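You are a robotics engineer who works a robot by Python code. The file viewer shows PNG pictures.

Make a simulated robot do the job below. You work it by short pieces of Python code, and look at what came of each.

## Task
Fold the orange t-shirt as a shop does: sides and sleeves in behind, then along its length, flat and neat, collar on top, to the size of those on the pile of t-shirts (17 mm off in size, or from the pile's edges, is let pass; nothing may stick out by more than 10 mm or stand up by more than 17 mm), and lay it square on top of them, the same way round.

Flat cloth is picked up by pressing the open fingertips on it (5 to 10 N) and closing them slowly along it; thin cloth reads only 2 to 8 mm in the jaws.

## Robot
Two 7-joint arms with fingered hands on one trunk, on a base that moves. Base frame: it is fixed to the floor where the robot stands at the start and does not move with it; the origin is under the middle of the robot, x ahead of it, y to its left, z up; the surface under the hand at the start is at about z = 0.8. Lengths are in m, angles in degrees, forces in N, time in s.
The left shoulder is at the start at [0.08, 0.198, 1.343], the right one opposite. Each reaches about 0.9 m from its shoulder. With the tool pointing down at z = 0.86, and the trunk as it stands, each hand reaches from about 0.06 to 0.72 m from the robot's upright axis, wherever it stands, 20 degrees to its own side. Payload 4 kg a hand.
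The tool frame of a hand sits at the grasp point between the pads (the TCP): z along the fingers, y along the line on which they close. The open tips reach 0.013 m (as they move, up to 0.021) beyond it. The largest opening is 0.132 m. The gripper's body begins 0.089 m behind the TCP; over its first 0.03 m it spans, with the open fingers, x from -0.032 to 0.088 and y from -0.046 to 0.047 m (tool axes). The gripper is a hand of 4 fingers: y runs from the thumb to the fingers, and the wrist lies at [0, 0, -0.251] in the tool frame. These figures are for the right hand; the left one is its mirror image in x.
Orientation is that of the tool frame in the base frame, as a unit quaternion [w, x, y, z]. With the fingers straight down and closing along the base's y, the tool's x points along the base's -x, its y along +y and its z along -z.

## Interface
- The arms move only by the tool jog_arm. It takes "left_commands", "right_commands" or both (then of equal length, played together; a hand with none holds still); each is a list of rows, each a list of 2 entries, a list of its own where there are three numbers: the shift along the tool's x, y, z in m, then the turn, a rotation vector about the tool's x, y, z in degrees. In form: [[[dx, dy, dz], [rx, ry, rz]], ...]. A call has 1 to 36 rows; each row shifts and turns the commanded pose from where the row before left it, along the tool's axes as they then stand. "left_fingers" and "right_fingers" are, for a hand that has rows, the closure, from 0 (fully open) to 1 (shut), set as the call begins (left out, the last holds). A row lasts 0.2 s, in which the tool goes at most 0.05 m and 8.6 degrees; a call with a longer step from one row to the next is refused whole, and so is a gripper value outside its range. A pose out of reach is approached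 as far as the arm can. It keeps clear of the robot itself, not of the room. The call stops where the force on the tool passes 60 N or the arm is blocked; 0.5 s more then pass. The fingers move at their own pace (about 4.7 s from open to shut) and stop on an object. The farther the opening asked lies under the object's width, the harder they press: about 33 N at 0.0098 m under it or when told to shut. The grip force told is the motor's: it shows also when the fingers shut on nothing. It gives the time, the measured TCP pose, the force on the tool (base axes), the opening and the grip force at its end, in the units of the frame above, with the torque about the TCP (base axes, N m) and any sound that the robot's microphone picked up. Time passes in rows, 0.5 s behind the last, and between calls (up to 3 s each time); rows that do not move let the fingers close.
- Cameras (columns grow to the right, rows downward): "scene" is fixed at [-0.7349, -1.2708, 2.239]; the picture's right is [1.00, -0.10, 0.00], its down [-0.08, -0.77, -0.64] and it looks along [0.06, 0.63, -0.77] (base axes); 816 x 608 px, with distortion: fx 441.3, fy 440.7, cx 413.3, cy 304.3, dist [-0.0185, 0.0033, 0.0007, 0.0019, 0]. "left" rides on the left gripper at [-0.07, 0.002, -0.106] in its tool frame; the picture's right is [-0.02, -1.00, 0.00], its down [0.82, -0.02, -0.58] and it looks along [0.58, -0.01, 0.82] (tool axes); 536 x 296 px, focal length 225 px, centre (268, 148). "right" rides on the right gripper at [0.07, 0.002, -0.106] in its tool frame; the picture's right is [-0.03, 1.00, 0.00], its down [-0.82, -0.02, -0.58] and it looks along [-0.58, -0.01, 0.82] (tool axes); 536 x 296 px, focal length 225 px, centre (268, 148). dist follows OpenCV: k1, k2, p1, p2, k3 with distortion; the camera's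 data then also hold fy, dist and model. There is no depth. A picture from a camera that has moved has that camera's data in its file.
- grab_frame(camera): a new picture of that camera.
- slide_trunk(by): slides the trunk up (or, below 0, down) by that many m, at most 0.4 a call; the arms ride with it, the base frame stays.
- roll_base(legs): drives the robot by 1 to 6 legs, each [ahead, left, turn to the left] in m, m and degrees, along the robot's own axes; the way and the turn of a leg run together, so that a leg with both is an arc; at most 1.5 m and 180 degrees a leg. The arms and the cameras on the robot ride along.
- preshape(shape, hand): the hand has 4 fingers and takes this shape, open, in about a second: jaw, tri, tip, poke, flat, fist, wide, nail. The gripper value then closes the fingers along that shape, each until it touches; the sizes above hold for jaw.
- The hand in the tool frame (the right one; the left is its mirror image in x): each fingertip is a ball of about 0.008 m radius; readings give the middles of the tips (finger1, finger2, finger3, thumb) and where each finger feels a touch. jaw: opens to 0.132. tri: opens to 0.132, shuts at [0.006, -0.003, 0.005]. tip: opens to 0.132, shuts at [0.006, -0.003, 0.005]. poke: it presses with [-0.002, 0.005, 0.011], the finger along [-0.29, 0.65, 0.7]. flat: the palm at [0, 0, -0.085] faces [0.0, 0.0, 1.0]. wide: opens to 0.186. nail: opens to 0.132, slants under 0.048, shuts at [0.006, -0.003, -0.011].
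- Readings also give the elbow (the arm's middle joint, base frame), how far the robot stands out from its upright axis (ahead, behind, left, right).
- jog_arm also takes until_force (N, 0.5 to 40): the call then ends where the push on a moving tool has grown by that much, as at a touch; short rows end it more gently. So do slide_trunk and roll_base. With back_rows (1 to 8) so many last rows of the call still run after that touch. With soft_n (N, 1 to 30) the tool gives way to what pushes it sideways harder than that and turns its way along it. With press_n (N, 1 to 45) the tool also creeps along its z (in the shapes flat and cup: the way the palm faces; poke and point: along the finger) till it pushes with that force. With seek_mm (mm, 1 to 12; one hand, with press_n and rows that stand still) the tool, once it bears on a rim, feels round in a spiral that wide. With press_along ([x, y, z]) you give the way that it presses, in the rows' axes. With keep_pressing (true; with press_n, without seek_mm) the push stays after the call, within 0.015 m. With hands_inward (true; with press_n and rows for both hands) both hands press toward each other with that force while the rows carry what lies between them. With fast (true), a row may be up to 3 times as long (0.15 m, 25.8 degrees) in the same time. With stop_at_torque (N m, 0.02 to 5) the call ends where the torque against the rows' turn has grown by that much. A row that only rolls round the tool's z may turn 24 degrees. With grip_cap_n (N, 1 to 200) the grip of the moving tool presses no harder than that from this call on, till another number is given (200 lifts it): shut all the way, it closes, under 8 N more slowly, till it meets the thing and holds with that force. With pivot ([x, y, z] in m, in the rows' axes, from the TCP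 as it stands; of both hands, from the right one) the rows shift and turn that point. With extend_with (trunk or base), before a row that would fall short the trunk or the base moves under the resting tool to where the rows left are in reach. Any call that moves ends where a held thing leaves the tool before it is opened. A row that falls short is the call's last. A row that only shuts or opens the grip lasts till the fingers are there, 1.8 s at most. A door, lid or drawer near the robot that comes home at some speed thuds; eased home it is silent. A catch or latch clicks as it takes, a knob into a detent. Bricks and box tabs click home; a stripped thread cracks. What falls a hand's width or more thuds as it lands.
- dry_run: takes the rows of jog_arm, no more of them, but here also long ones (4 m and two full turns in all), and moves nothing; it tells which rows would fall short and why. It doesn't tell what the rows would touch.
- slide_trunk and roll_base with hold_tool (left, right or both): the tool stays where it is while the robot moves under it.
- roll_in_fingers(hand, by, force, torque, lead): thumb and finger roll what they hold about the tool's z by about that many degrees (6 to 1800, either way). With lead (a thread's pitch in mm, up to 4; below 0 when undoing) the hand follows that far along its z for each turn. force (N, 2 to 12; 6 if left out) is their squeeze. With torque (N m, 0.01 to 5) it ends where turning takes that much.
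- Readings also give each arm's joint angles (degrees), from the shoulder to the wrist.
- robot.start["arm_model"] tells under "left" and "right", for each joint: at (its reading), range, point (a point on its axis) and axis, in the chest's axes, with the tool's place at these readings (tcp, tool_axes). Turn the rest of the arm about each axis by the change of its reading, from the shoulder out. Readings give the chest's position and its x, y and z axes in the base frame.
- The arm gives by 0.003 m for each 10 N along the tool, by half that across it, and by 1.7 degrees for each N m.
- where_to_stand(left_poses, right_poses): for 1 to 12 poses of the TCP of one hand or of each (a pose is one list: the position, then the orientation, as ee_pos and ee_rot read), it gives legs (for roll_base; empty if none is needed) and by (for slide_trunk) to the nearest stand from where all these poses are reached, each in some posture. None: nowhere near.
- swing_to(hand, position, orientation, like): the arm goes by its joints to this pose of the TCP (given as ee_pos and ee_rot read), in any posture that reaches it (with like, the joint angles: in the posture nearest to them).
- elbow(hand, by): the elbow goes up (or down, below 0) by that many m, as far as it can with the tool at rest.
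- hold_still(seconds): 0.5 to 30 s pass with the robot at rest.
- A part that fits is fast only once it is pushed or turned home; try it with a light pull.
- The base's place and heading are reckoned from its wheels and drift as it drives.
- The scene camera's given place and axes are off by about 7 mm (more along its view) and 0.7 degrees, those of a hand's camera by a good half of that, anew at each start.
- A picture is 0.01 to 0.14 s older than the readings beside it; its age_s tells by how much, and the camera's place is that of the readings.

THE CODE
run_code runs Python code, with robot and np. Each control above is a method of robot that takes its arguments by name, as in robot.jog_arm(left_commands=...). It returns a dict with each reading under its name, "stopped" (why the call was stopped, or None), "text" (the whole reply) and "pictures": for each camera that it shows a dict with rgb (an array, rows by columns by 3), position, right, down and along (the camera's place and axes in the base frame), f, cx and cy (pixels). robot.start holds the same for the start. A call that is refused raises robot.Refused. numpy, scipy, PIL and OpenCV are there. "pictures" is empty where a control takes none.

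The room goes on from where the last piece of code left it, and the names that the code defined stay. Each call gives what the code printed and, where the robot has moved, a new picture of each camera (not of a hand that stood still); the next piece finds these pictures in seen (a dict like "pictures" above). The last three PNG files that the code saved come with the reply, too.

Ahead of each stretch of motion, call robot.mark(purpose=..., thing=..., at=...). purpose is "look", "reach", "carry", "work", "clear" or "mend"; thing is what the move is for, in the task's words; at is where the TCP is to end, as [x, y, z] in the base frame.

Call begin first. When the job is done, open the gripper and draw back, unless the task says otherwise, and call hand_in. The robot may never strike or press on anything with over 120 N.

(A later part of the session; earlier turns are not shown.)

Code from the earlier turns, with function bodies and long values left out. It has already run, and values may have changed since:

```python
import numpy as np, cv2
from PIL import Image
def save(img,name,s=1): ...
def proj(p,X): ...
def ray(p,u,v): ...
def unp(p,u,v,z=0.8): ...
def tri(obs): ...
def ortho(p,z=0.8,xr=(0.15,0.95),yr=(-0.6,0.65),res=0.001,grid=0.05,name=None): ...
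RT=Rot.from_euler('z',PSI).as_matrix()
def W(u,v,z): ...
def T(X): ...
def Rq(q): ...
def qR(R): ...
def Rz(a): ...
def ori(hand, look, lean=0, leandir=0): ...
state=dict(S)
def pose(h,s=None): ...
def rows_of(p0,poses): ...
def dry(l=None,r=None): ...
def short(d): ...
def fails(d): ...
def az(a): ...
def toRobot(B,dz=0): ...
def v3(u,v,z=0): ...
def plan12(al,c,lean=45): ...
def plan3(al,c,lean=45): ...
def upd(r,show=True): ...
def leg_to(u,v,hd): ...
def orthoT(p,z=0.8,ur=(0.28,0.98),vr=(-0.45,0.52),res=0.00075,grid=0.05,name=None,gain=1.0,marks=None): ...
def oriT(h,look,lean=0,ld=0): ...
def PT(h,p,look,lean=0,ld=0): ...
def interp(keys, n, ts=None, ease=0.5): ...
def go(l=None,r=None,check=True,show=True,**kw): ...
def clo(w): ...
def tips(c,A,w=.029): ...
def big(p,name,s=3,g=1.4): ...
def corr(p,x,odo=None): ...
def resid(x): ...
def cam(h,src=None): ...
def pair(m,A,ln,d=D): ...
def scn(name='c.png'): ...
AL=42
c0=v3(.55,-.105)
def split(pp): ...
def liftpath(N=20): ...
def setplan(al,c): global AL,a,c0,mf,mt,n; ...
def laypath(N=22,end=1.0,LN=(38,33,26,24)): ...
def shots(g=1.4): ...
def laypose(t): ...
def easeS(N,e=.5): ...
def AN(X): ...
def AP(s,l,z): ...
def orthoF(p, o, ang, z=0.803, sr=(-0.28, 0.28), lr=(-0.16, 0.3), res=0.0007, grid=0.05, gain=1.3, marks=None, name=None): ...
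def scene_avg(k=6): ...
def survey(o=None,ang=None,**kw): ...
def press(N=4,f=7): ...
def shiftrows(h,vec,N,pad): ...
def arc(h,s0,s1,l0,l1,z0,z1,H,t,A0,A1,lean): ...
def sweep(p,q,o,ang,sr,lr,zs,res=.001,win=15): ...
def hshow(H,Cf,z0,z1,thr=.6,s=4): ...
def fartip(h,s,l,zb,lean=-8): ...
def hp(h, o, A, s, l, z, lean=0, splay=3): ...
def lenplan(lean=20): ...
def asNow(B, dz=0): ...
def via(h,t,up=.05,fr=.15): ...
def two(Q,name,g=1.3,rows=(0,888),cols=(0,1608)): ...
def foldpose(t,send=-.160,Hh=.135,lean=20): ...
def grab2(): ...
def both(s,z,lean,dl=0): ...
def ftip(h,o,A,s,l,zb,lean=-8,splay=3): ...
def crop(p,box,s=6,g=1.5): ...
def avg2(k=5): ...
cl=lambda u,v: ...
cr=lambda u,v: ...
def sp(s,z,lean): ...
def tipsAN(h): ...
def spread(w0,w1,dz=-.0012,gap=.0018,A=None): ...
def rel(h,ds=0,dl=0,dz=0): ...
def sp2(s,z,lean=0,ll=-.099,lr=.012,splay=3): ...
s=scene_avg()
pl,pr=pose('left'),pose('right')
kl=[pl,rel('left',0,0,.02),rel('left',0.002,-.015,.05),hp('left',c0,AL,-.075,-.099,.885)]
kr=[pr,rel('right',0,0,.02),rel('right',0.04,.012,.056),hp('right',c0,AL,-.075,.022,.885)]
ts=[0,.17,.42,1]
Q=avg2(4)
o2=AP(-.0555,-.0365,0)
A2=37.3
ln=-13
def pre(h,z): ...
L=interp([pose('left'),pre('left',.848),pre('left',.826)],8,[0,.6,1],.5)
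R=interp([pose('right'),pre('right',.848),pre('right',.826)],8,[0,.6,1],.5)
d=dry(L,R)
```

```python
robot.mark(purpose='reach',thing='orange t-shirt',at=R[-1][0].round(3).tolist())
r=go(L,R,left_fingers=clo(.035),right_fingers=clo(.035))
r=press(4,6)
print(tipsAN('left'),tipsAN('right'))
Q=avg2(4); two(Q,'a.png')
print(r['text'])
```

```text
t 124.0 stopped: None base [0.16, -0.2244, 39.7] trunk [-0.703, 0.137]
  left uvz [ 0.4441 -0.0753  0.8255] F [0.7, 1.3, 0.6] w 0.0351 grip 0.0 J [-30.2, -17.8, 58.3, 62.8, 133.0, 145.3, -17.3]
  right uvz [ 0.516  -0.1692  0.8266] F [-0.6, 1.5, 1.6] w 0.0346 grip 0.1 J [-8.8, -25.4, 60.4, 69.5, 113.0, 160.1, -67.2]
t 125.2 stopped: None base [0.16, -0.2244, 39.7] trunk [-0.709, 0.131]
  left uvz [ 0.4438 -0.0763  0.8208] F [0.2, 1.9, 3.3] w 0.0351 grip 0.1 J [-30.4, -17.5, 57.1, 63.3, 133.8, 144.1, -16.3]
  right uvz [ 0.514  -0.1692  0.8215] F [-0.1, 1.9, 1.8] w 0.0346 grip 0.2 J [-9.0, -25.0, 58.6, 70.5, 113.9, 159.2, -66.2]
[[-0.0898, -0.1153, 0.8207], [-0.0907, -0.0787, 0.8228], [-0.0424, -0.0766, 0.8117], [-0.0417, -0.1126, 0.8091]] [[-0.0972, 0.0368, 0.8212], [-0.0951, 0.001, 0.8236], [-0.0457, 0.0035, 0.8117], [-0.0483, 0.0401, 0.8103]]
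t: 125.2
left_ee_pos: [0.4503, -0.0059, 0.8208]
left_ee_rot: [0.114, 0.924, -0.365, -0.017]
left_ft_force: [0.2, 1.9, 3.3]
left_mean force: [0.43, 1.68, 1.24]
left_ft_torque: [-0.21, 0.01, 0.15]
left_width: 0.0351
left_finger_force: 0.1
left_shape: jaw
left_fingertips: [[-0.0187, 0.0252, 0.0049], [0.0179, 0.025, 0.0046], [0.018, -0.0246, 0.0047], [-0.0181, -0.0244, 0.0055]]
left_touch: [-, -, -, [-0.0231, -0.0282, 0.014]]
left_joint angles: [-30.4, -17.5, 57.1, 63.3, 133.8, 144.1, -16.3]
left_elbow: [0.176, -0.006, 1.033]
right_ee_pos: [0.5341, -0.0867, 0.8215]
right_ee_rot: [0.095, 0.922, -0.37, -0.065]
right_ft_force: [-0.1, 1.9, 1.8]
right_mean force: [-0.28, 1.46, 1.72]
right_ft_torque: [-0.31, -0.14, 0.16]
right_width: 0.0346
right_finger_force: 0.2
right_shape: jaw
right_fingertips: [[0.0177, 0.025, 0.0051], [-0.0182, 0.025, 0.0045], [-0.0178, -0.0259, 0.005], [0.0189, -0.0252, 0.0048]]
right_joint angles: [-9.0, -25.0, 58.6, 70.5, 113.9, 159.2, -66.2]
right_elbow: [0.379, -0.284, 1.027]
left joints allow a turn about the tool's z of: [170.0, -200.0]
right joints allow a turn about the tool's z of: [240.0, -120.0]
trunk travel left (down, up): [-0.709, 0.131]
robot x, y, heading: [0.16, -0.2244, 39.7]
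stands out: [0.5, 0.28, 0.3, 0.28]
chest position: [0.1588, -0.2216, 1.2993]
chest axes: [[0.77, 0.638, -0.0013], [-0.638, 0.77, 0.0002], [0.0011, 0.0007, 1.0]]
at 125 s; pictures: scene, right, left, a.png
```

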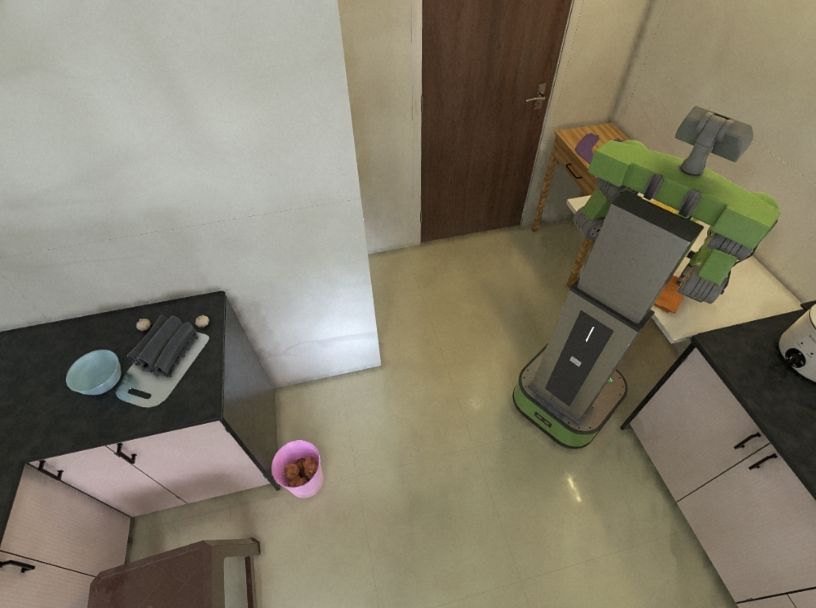

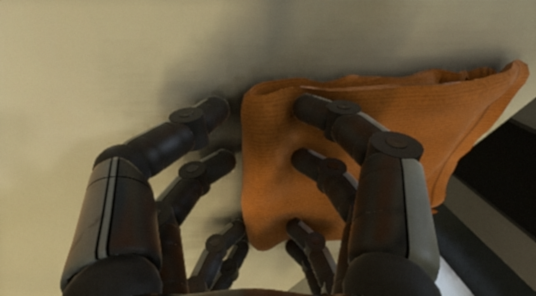

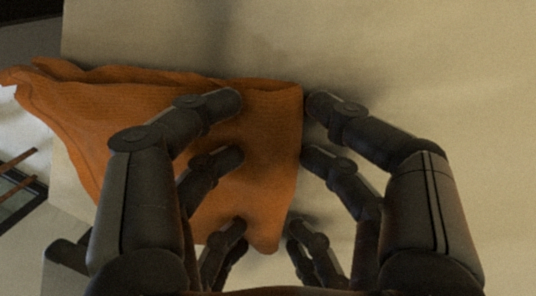

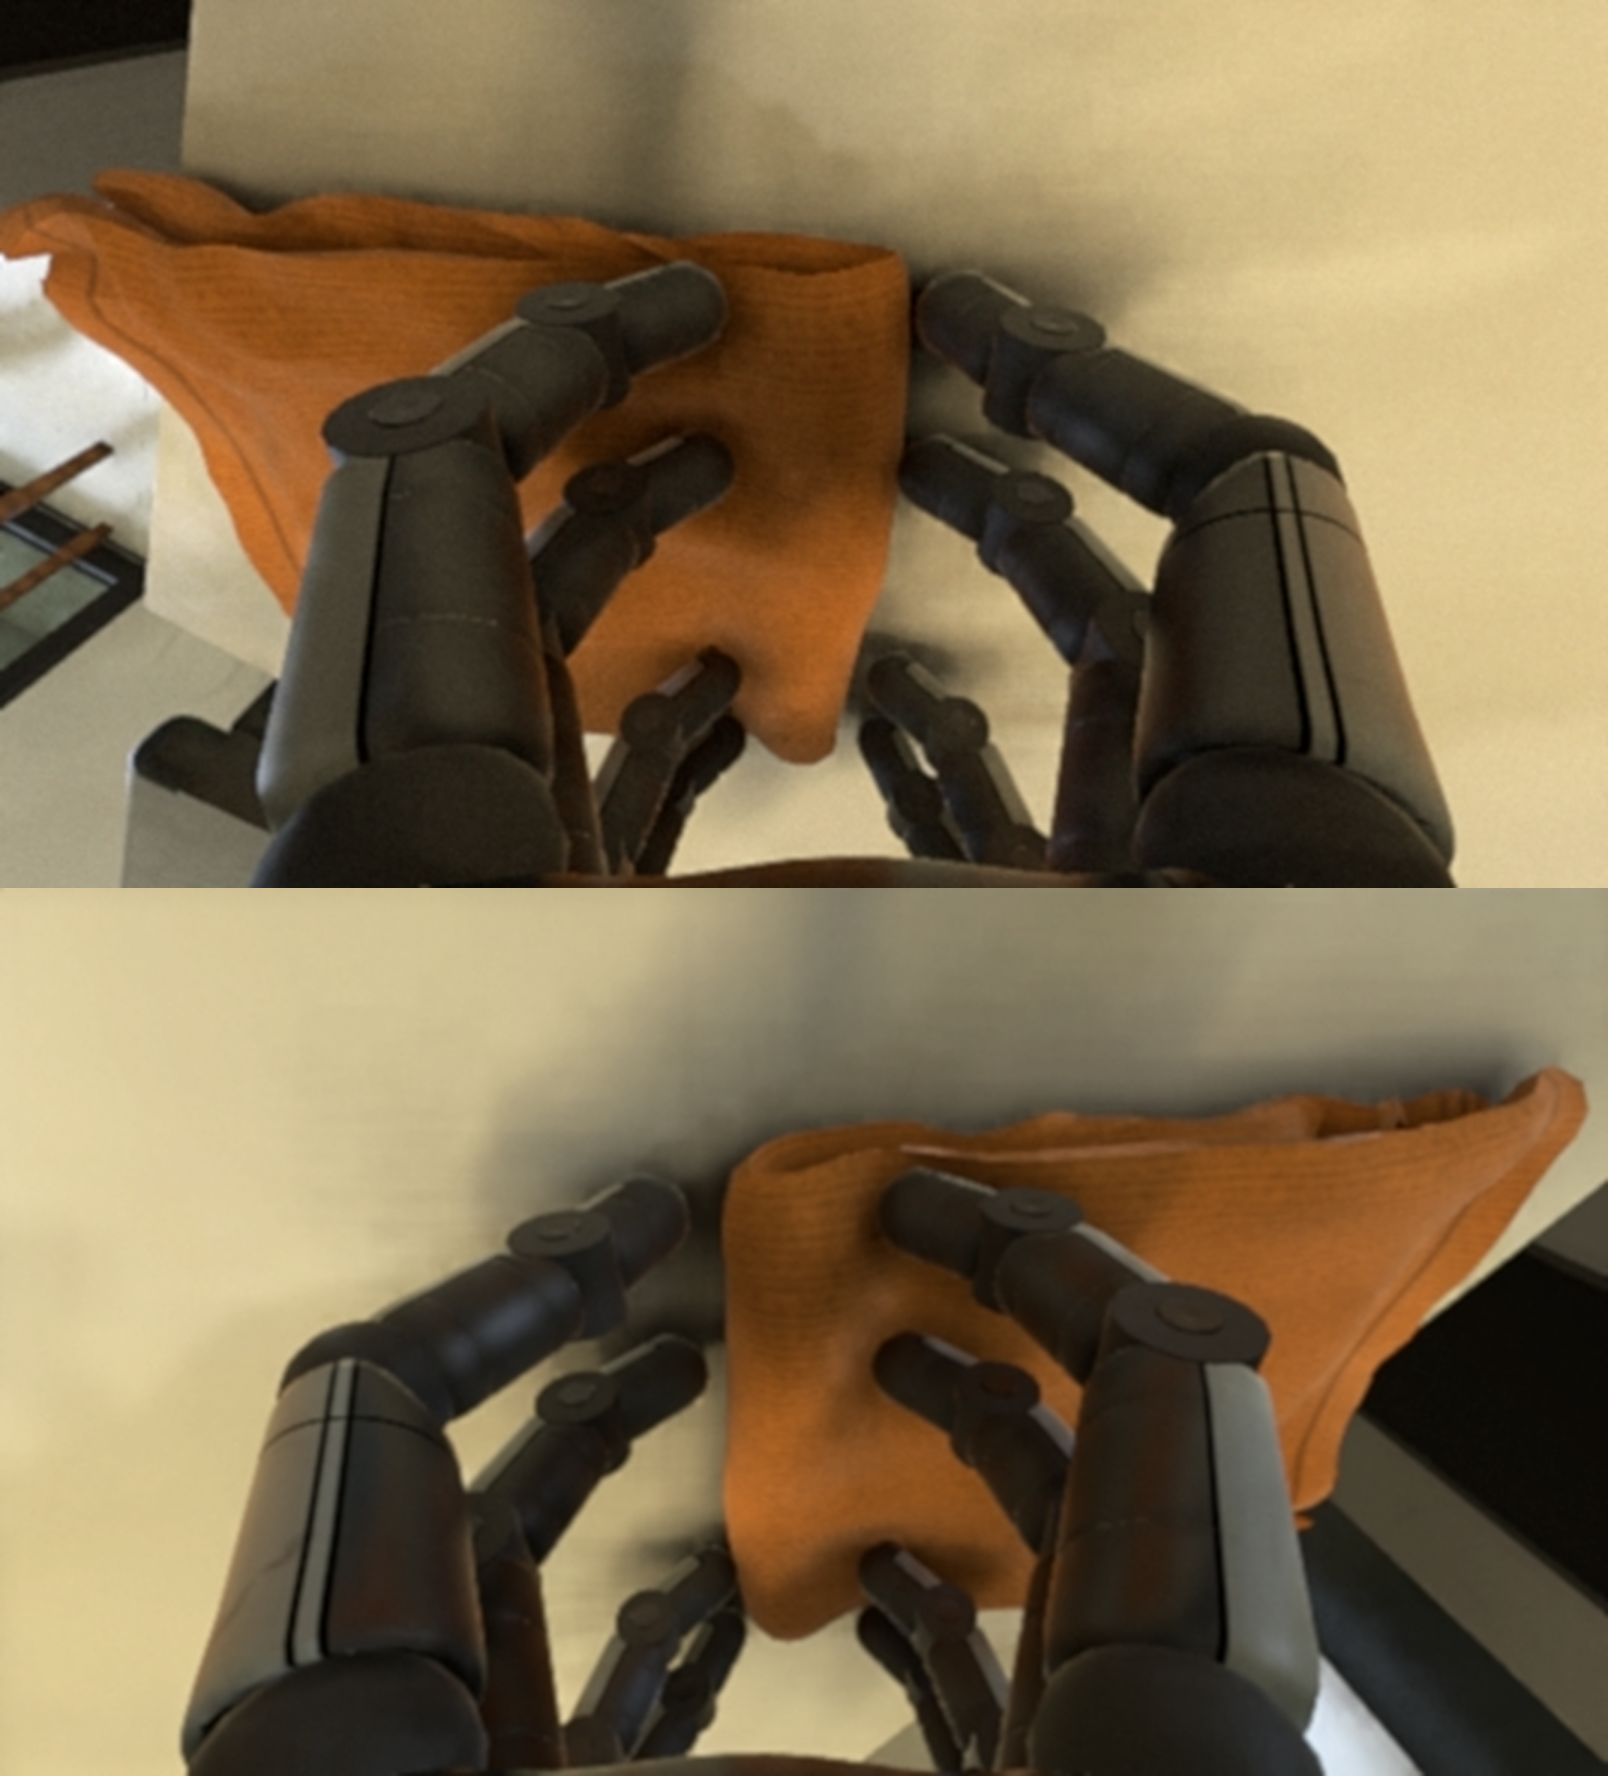

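```python
robot.mark(purpose='reach',thing='orange t-shirt',at=(pose('right')[0]+RT@(-.014*az(A2))).round(3).tolist())
vec=-.014*az(A2)
r=upd(robot.jog_arm(left_commands=shiftrows('left',vec,6,3),right_commands=shiftrows('right',vec,6,3),left_fingers=1,right_fingers=1,press_n=6))
print(tipsAN('left'),tipsAN('right'),r.get('left_touch'),r.get('right_touch'))
Q=avg2(4); two(Q,'a.png')
```

```text
t 127.2 stopped: None base [0.16, -0.2244, 39.7] trunk [-0.709, 0.131]
  left uvz [ 0.4328 -0.0852  0.8204] F [-1.3, 0.9, 6.0] w 0.0039 grip 32.9 J [-31.6, -19.8, 57.5, 65.6, 134.1, 144.4, -15.1]
  right uvz [ 0.5039 -0.1779  0.8231] F [1.5, 1.5, 7.1] w 0.001 grip 32.7 J [-8.9, -28.4, 60.1, 72.6, 113.5, 159.7, -66.7]
[[-0.09, -0.1145, 0.8169], [-0.0893, -0.078, 0.8189], [-0.0709, -0.0777, 0.8143], [-0.0727, -0.1147, 0.8131]] [[-0.0981, 0.0382, 0.8199], [-0.0936, 0.0024, 0.8211], [-0.0761, 0.003, 0.8176], [-0.0813, 0.0386, 0.8164]] None None
at 127 s; pictures: scene, right, left, a.png
```

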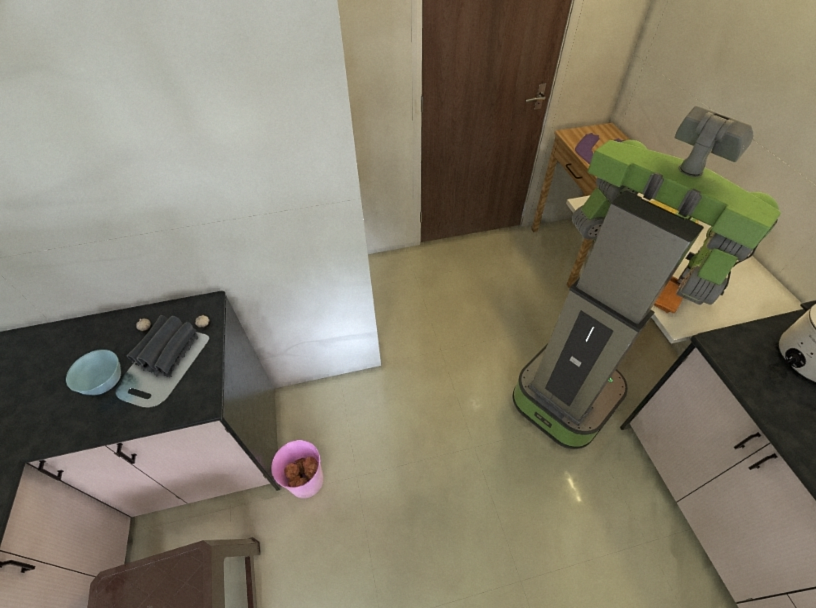

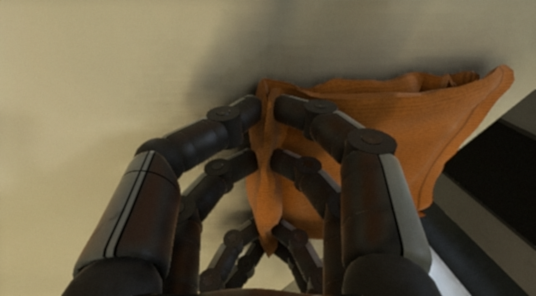

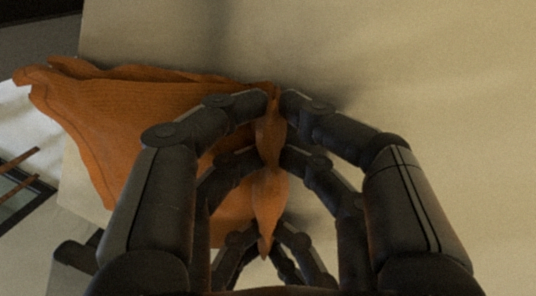

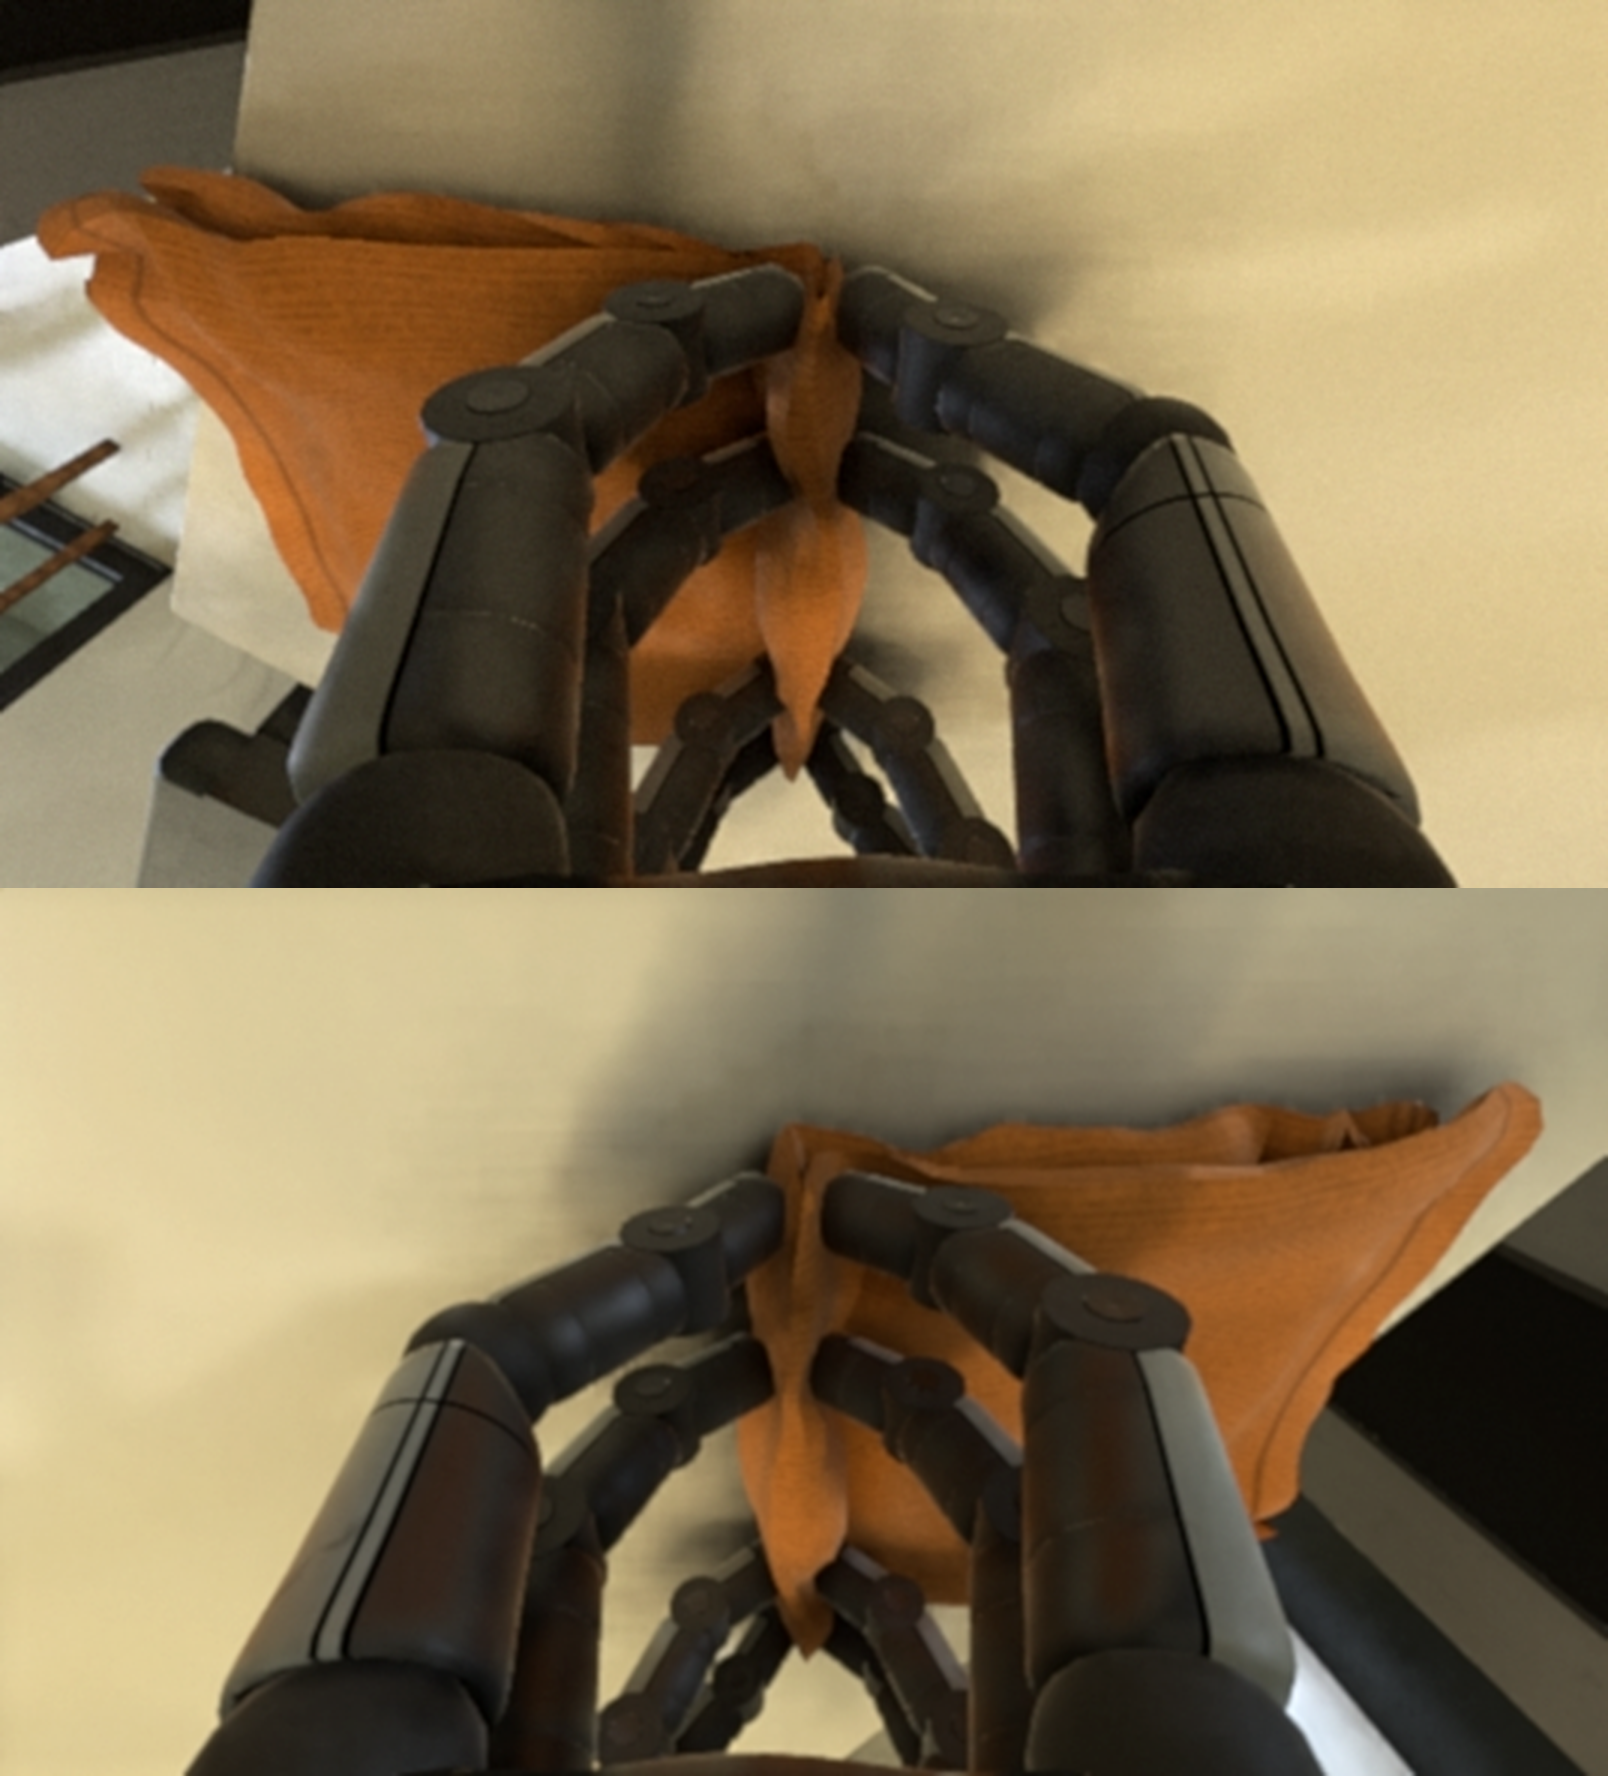

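```python
def pair(o,A,s,z,lean,half=.059,dl=0): return hp('left',o,A,s,dl-half,z,lean),hp('right',o,A,s,dl+half,z,lean)
d0=T(pose('left')[0])-o2;d1=T(pose('right')[0])-o2
print(d0@az(A2),d0@az(A2-90),d1@az(A2),d1@az(A2-90))
keys=[(pose('left'),pose('right')),pair(o2,A2,-.028,.86,-11),pair(o2,A2,-.03,.94,2),pair(o2,A2,-.03,1.02,20),pair(o2,A2,-.03,1.085,33)]
kl,kr=split(keys);ts=[0,.18,.47,.76,1]
LL=interp(kl,15,ts,.5);RR=interp(kr,15,ts,.5)
print(short(dry(LL,RR)))
op=v3(.639,.2745);AP_=-13
def drape(o,A,leans=(35,30,24,20,18)):
    return [pair(o,A,s,z,ln) for (s,z),ln in zip([(.21,1.07),(.19,1.02),(.125,.94),(.06,.87),(.02,.845)],leans)]
for B in [(.15,.387,-13),(.2,.376,-13),(.24,.367,-13),(.15,.3,-8),(.2,.3,-8),(.24,.3,-8),(.2,.25,0),(.24,.25,0)]:
    f=asNow(B)
    ks=[keys[-1]]+[(f(a_),f(b_)) for a_,b_ in drape(op,AP_)]
    l_=[keys[2][0],keys[3][0]]+[k[0] for k in ks];r_=[keys[2][1],keys[3][1]]+[k[1] for k in ks]
    print(B,fails(dry(l_,r_)))
big(robot.start['pictures']['scene'],'a.png')
```

```text
-0.02619895552471692 -0.058375236199473504 -0.025880070552227314 0.05847611515075395
every row is in reach
(0.15, 0.387, -13) {}
(0.2, 0.376, -13) {}
(0.24, 0.367, -13) {}
(0.15, 0.3, -8) {}
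(0.2, 0.3, -8) {}
(0.24, 0.3, -8) {}
(0.2, 0.25, 0) {}
(0.24, 0.25, 0) {}
at 127 s; pictures: scene
```

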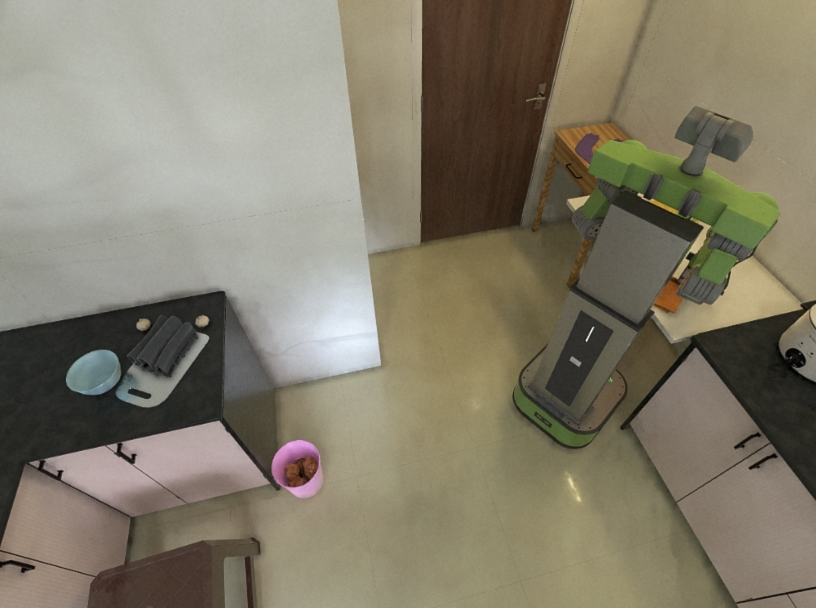

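```python
for B in [(.15,.387,-13),(.2,.34,-13),(.2,.3,-8)]:
    f=asNow(B)
    ks=[keys[-1]]+[(f(a_),f(b_)) for a_,b_ in drape(op,AP_)]
    l_=[keys[2][0],keys[3][0]]+[k[0] for k in ks];r_=[keys[2][1],keys[3][1]]+[k[1] for k in ks]
    print(B,short(dry(l_,r_)))
p0=robot.start['pictures']['scene']
im=Image.fromarray(p0['rgb']).crop((440,100,816,480)).resize((1504,1520),Image.LANCZOS)
from PIL import ImageDraw
dr=ImageDraw.Draw(im)
def foot(B):
    pts=[W(B[0],B[1],0)+Rz(B[2]+9)@v3(x,y) for x,y in[(.28,.25),(.28,-.25),(-.28,-.25),(-.28,.25),(.28,.25)]]
    uv=(proj(p0,np.array(pts))-[440,100])*4
    dr.line([tuple(q) for q in uv],fill=(255,0,255),width=2)
foot((.18,.33,-13))
im.save('d.png')
```

```text
(0.15, 0.387, -13) every row is in reach
(0.2, 0.34, -13) every row is in reach
(0.2, 0.3, -8) every row is in reach
at 127 s; pictures: scene, d.png
```

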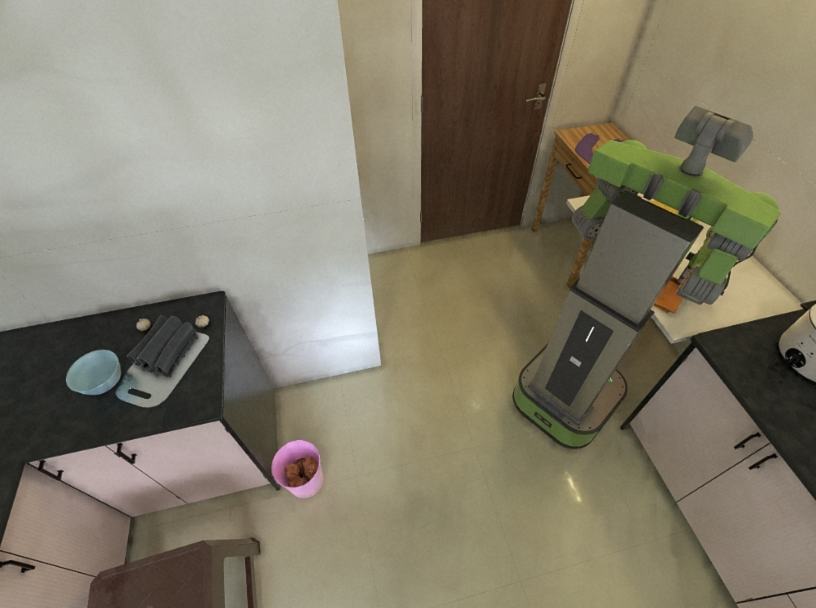

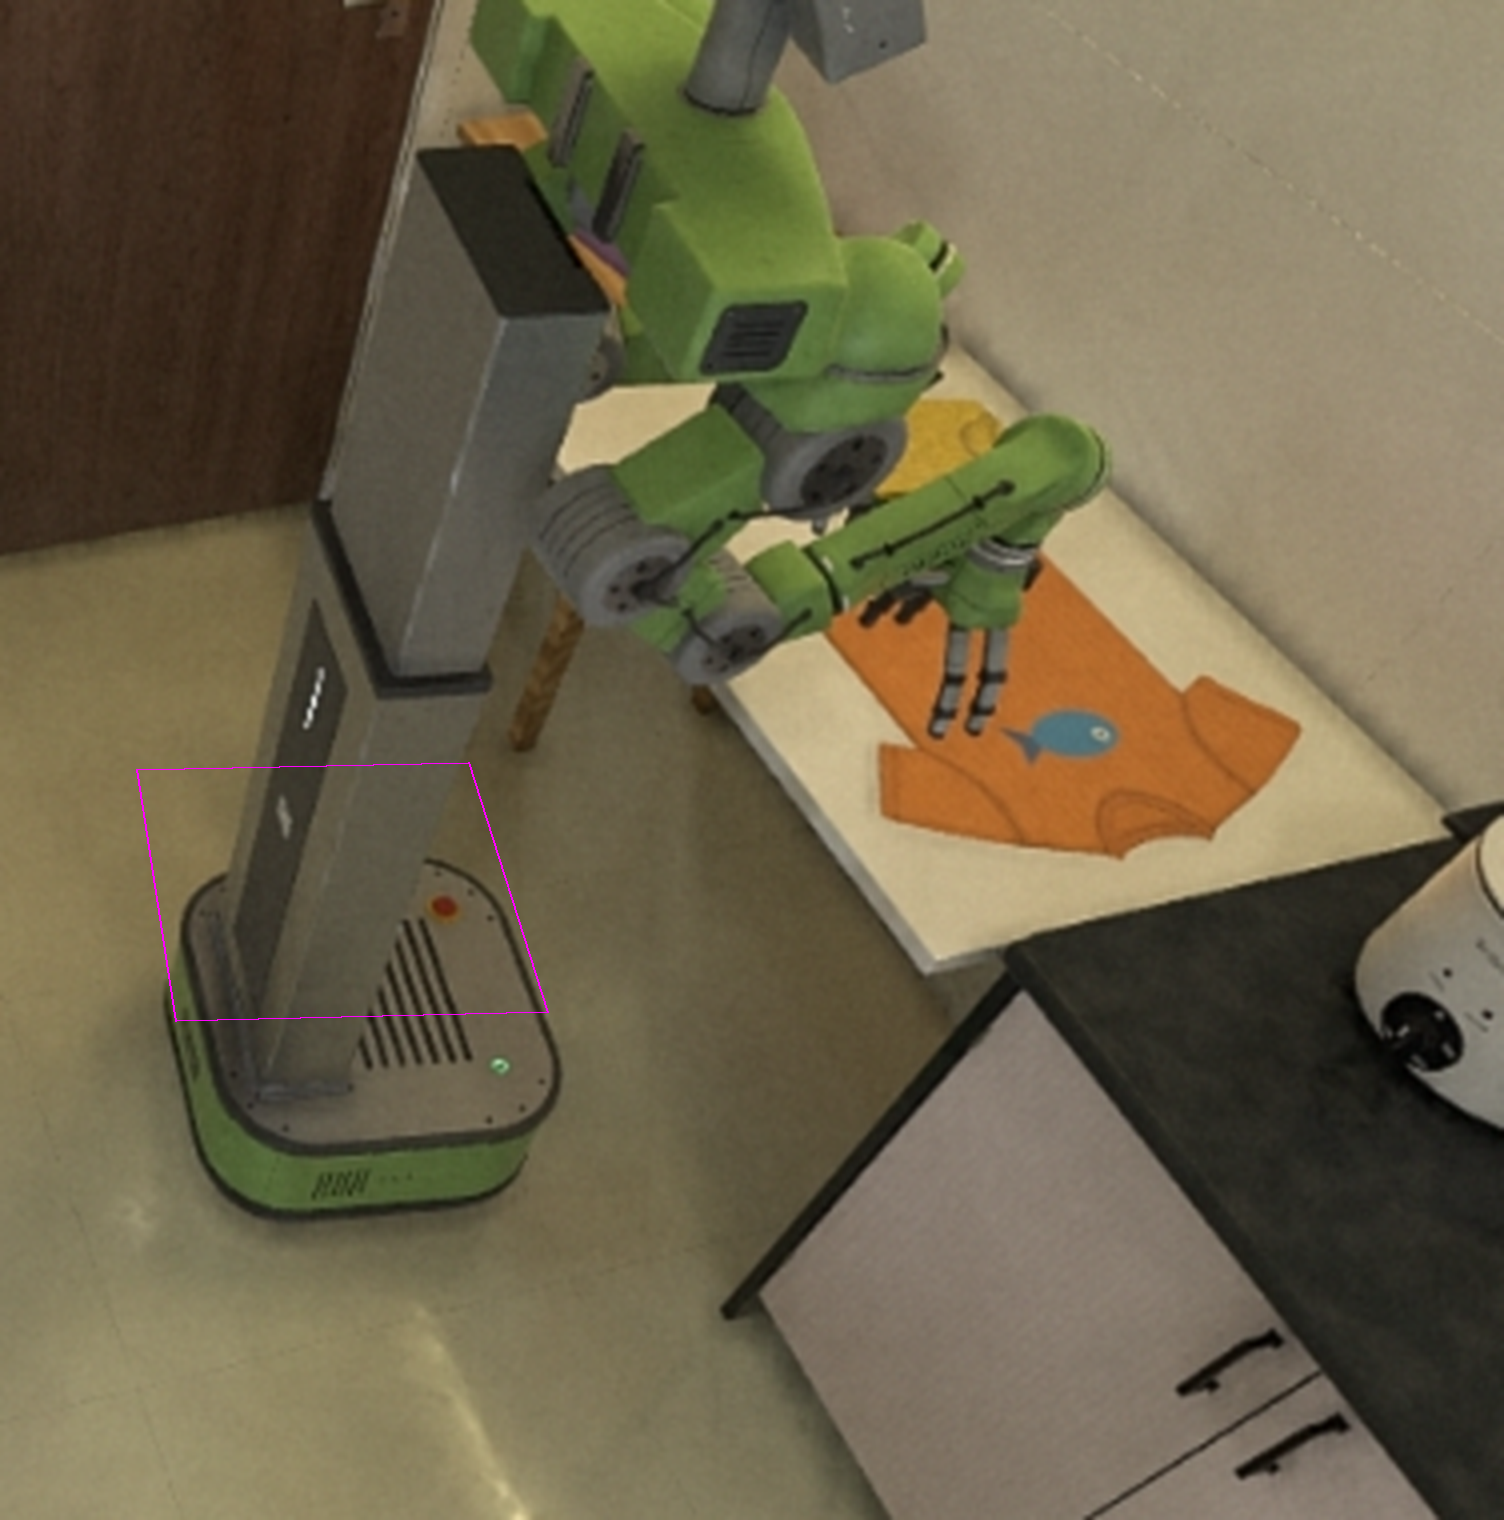

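```python
robot.mark(purpose='carry',thing='orange t-shirt',at=RR[-1][0].round(3).tolist())
r=go(LL,RR)
Q=avg2(4); two(Q,'a.png')
s=scene_avg(); Image.fromarray(s['rgb']).crop((560,120,816,380)).resize((1280,1300),Image.LANCZOS).save('b.png')
```

```text
t 130.6 stopped: None base [0.16, -0.2244, 39.7] trunk [-0.709, 0.131]
  left uvz [ 0.4278 -0.0882  1.0832] F [2.0, -1.0, 1.7] w 0.0042 grip 32.6 J [-60.5, -46.5, 92.4, 91.6, 78.6, 158.0, -22.8]
  right uvz [ 0.4999 -0.1811  1.0837] F [-0.6, -0.8, -3.1] w 0.0016 grip 32.3 J [-11.4, -56.3, 75.9, 127.1, 118.0, 150.9, -58.3]
at 134 s; pictures: scene, right, left, a.png, b.png
```

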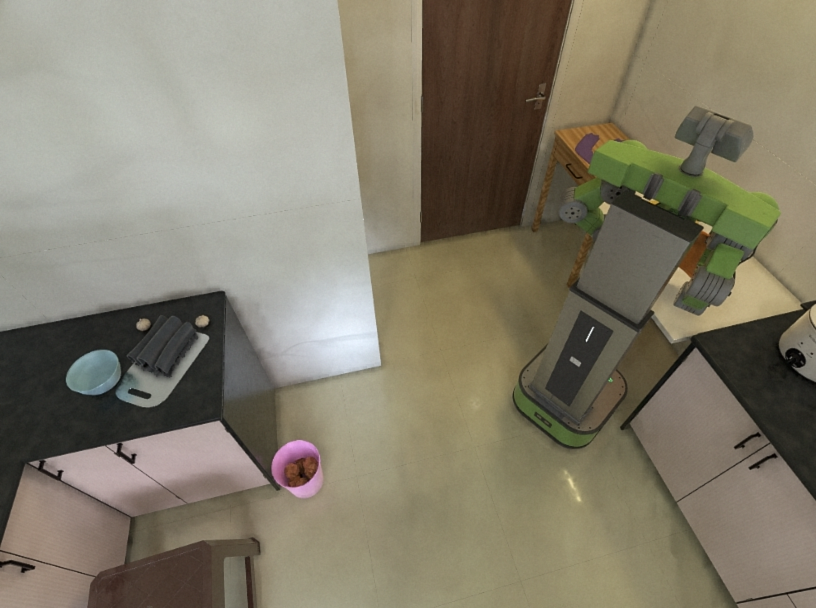

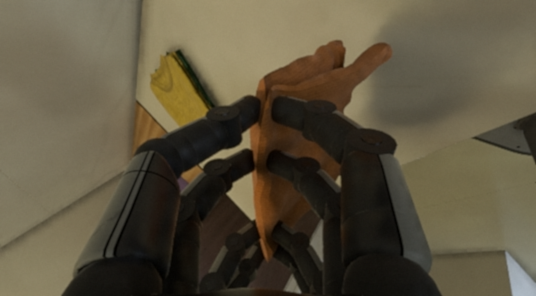

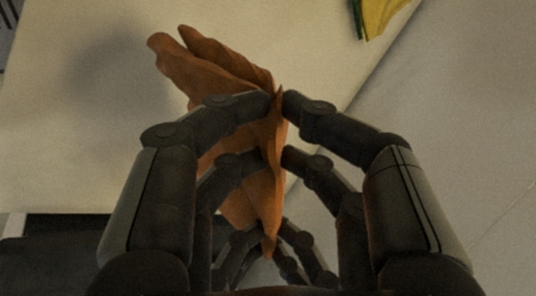

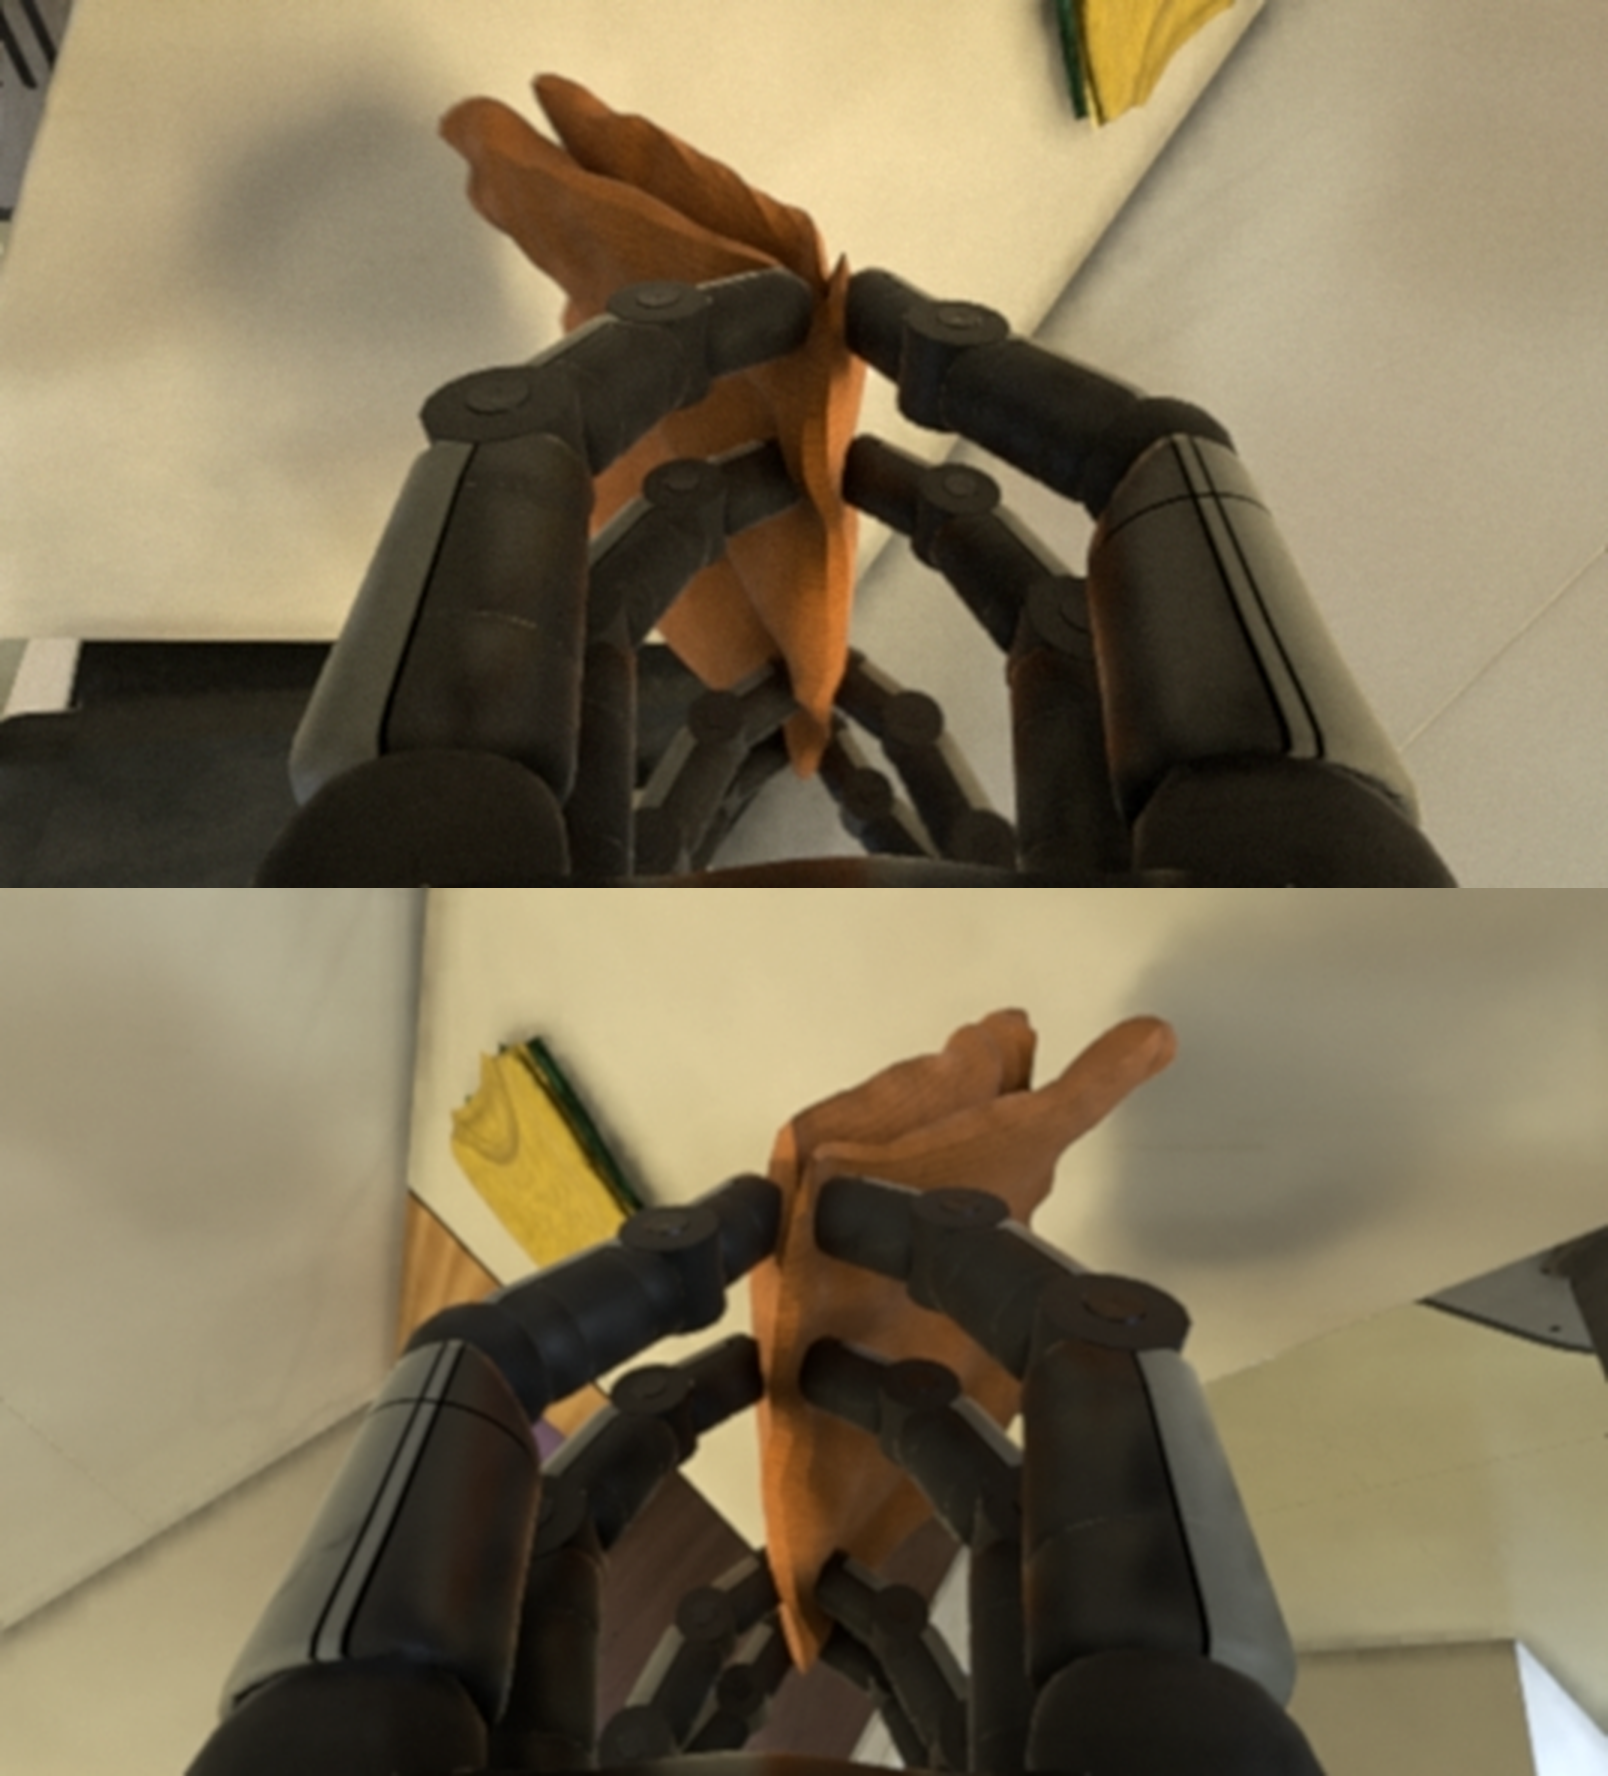

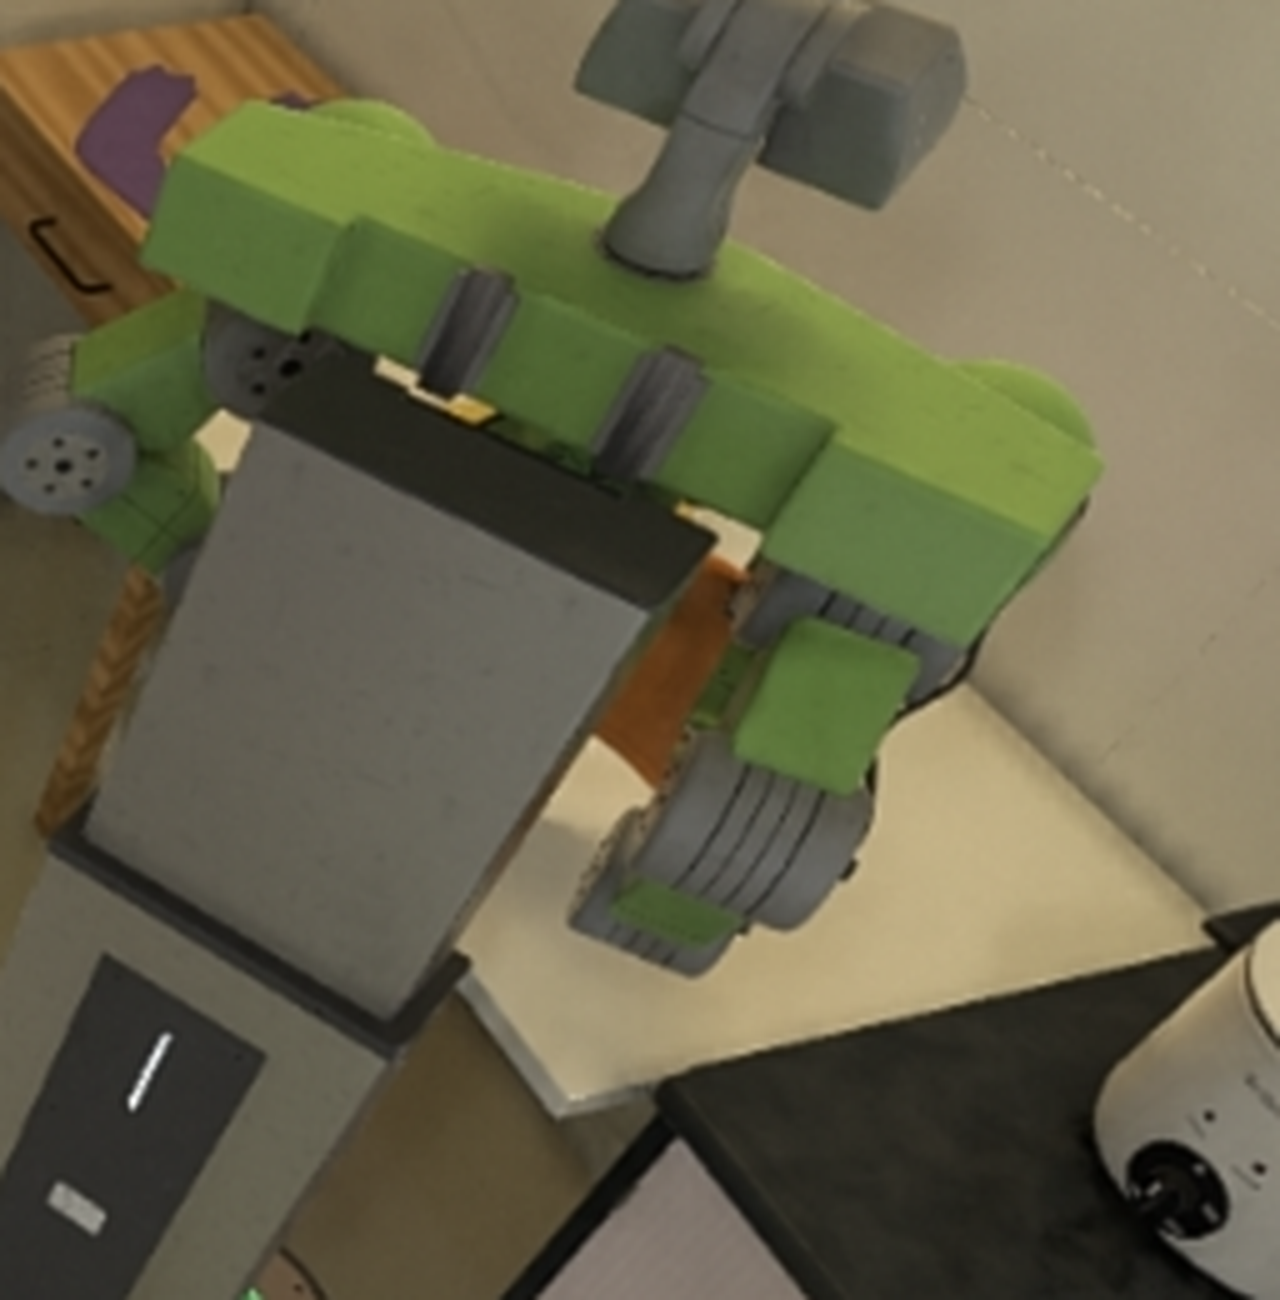

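```python
print(state['left_elbow'],state['right_elbow'])
B=(.18,.33,-11)
lg=leg_to(*B);print(lg)
x_,y_,h_=state['robot x, y, heading']
tcp_end=W(B[0],B[1],0)+Rz(B[2]+9-h_)@(pose('right')[0]-v3(x_,y_))
robot.mark(purpose='carry',thing='orange t-shirt',at=tcp_end.round(3).tolist())
r=upd(robot.roll_base(legs=[lg]))
Q=avg2(5); two(Q,'a.png')
s=scene_avg(); Image.fromarray(s['rgb']).crop((520,90,776,350)).resize((1280,1300),Image.LANCZOS).save('b.png')
```

```text
[0.115, -0.028, 1.093] [0.314, -0.362, 1.06]
[0.158354373533904, 0.5709199744339095, -41.7]
t 136.7 stopped: None base [0.1409, 0.351, -3.7] trunk [-0.709, 0.131]
  left uvz [0.5266 0.2276 1.0825] F [0.6, -1.7, 1.8] w 0.0042 grip 32.8 J [-60.7, -46.4, 92.3, 91.5, 78.5, 158.0, -22.6]
  right uvz [0.515  0.1103 1.0839] F [-2.2, 0.6, -2.4] w 0.0016 grip 32.8 J [-11.5, -55.7, 74.8, 127.9, 118.1, 150.4, -57.8]
at 138 s; pictures: scene, right, left, a.png, b.png
```

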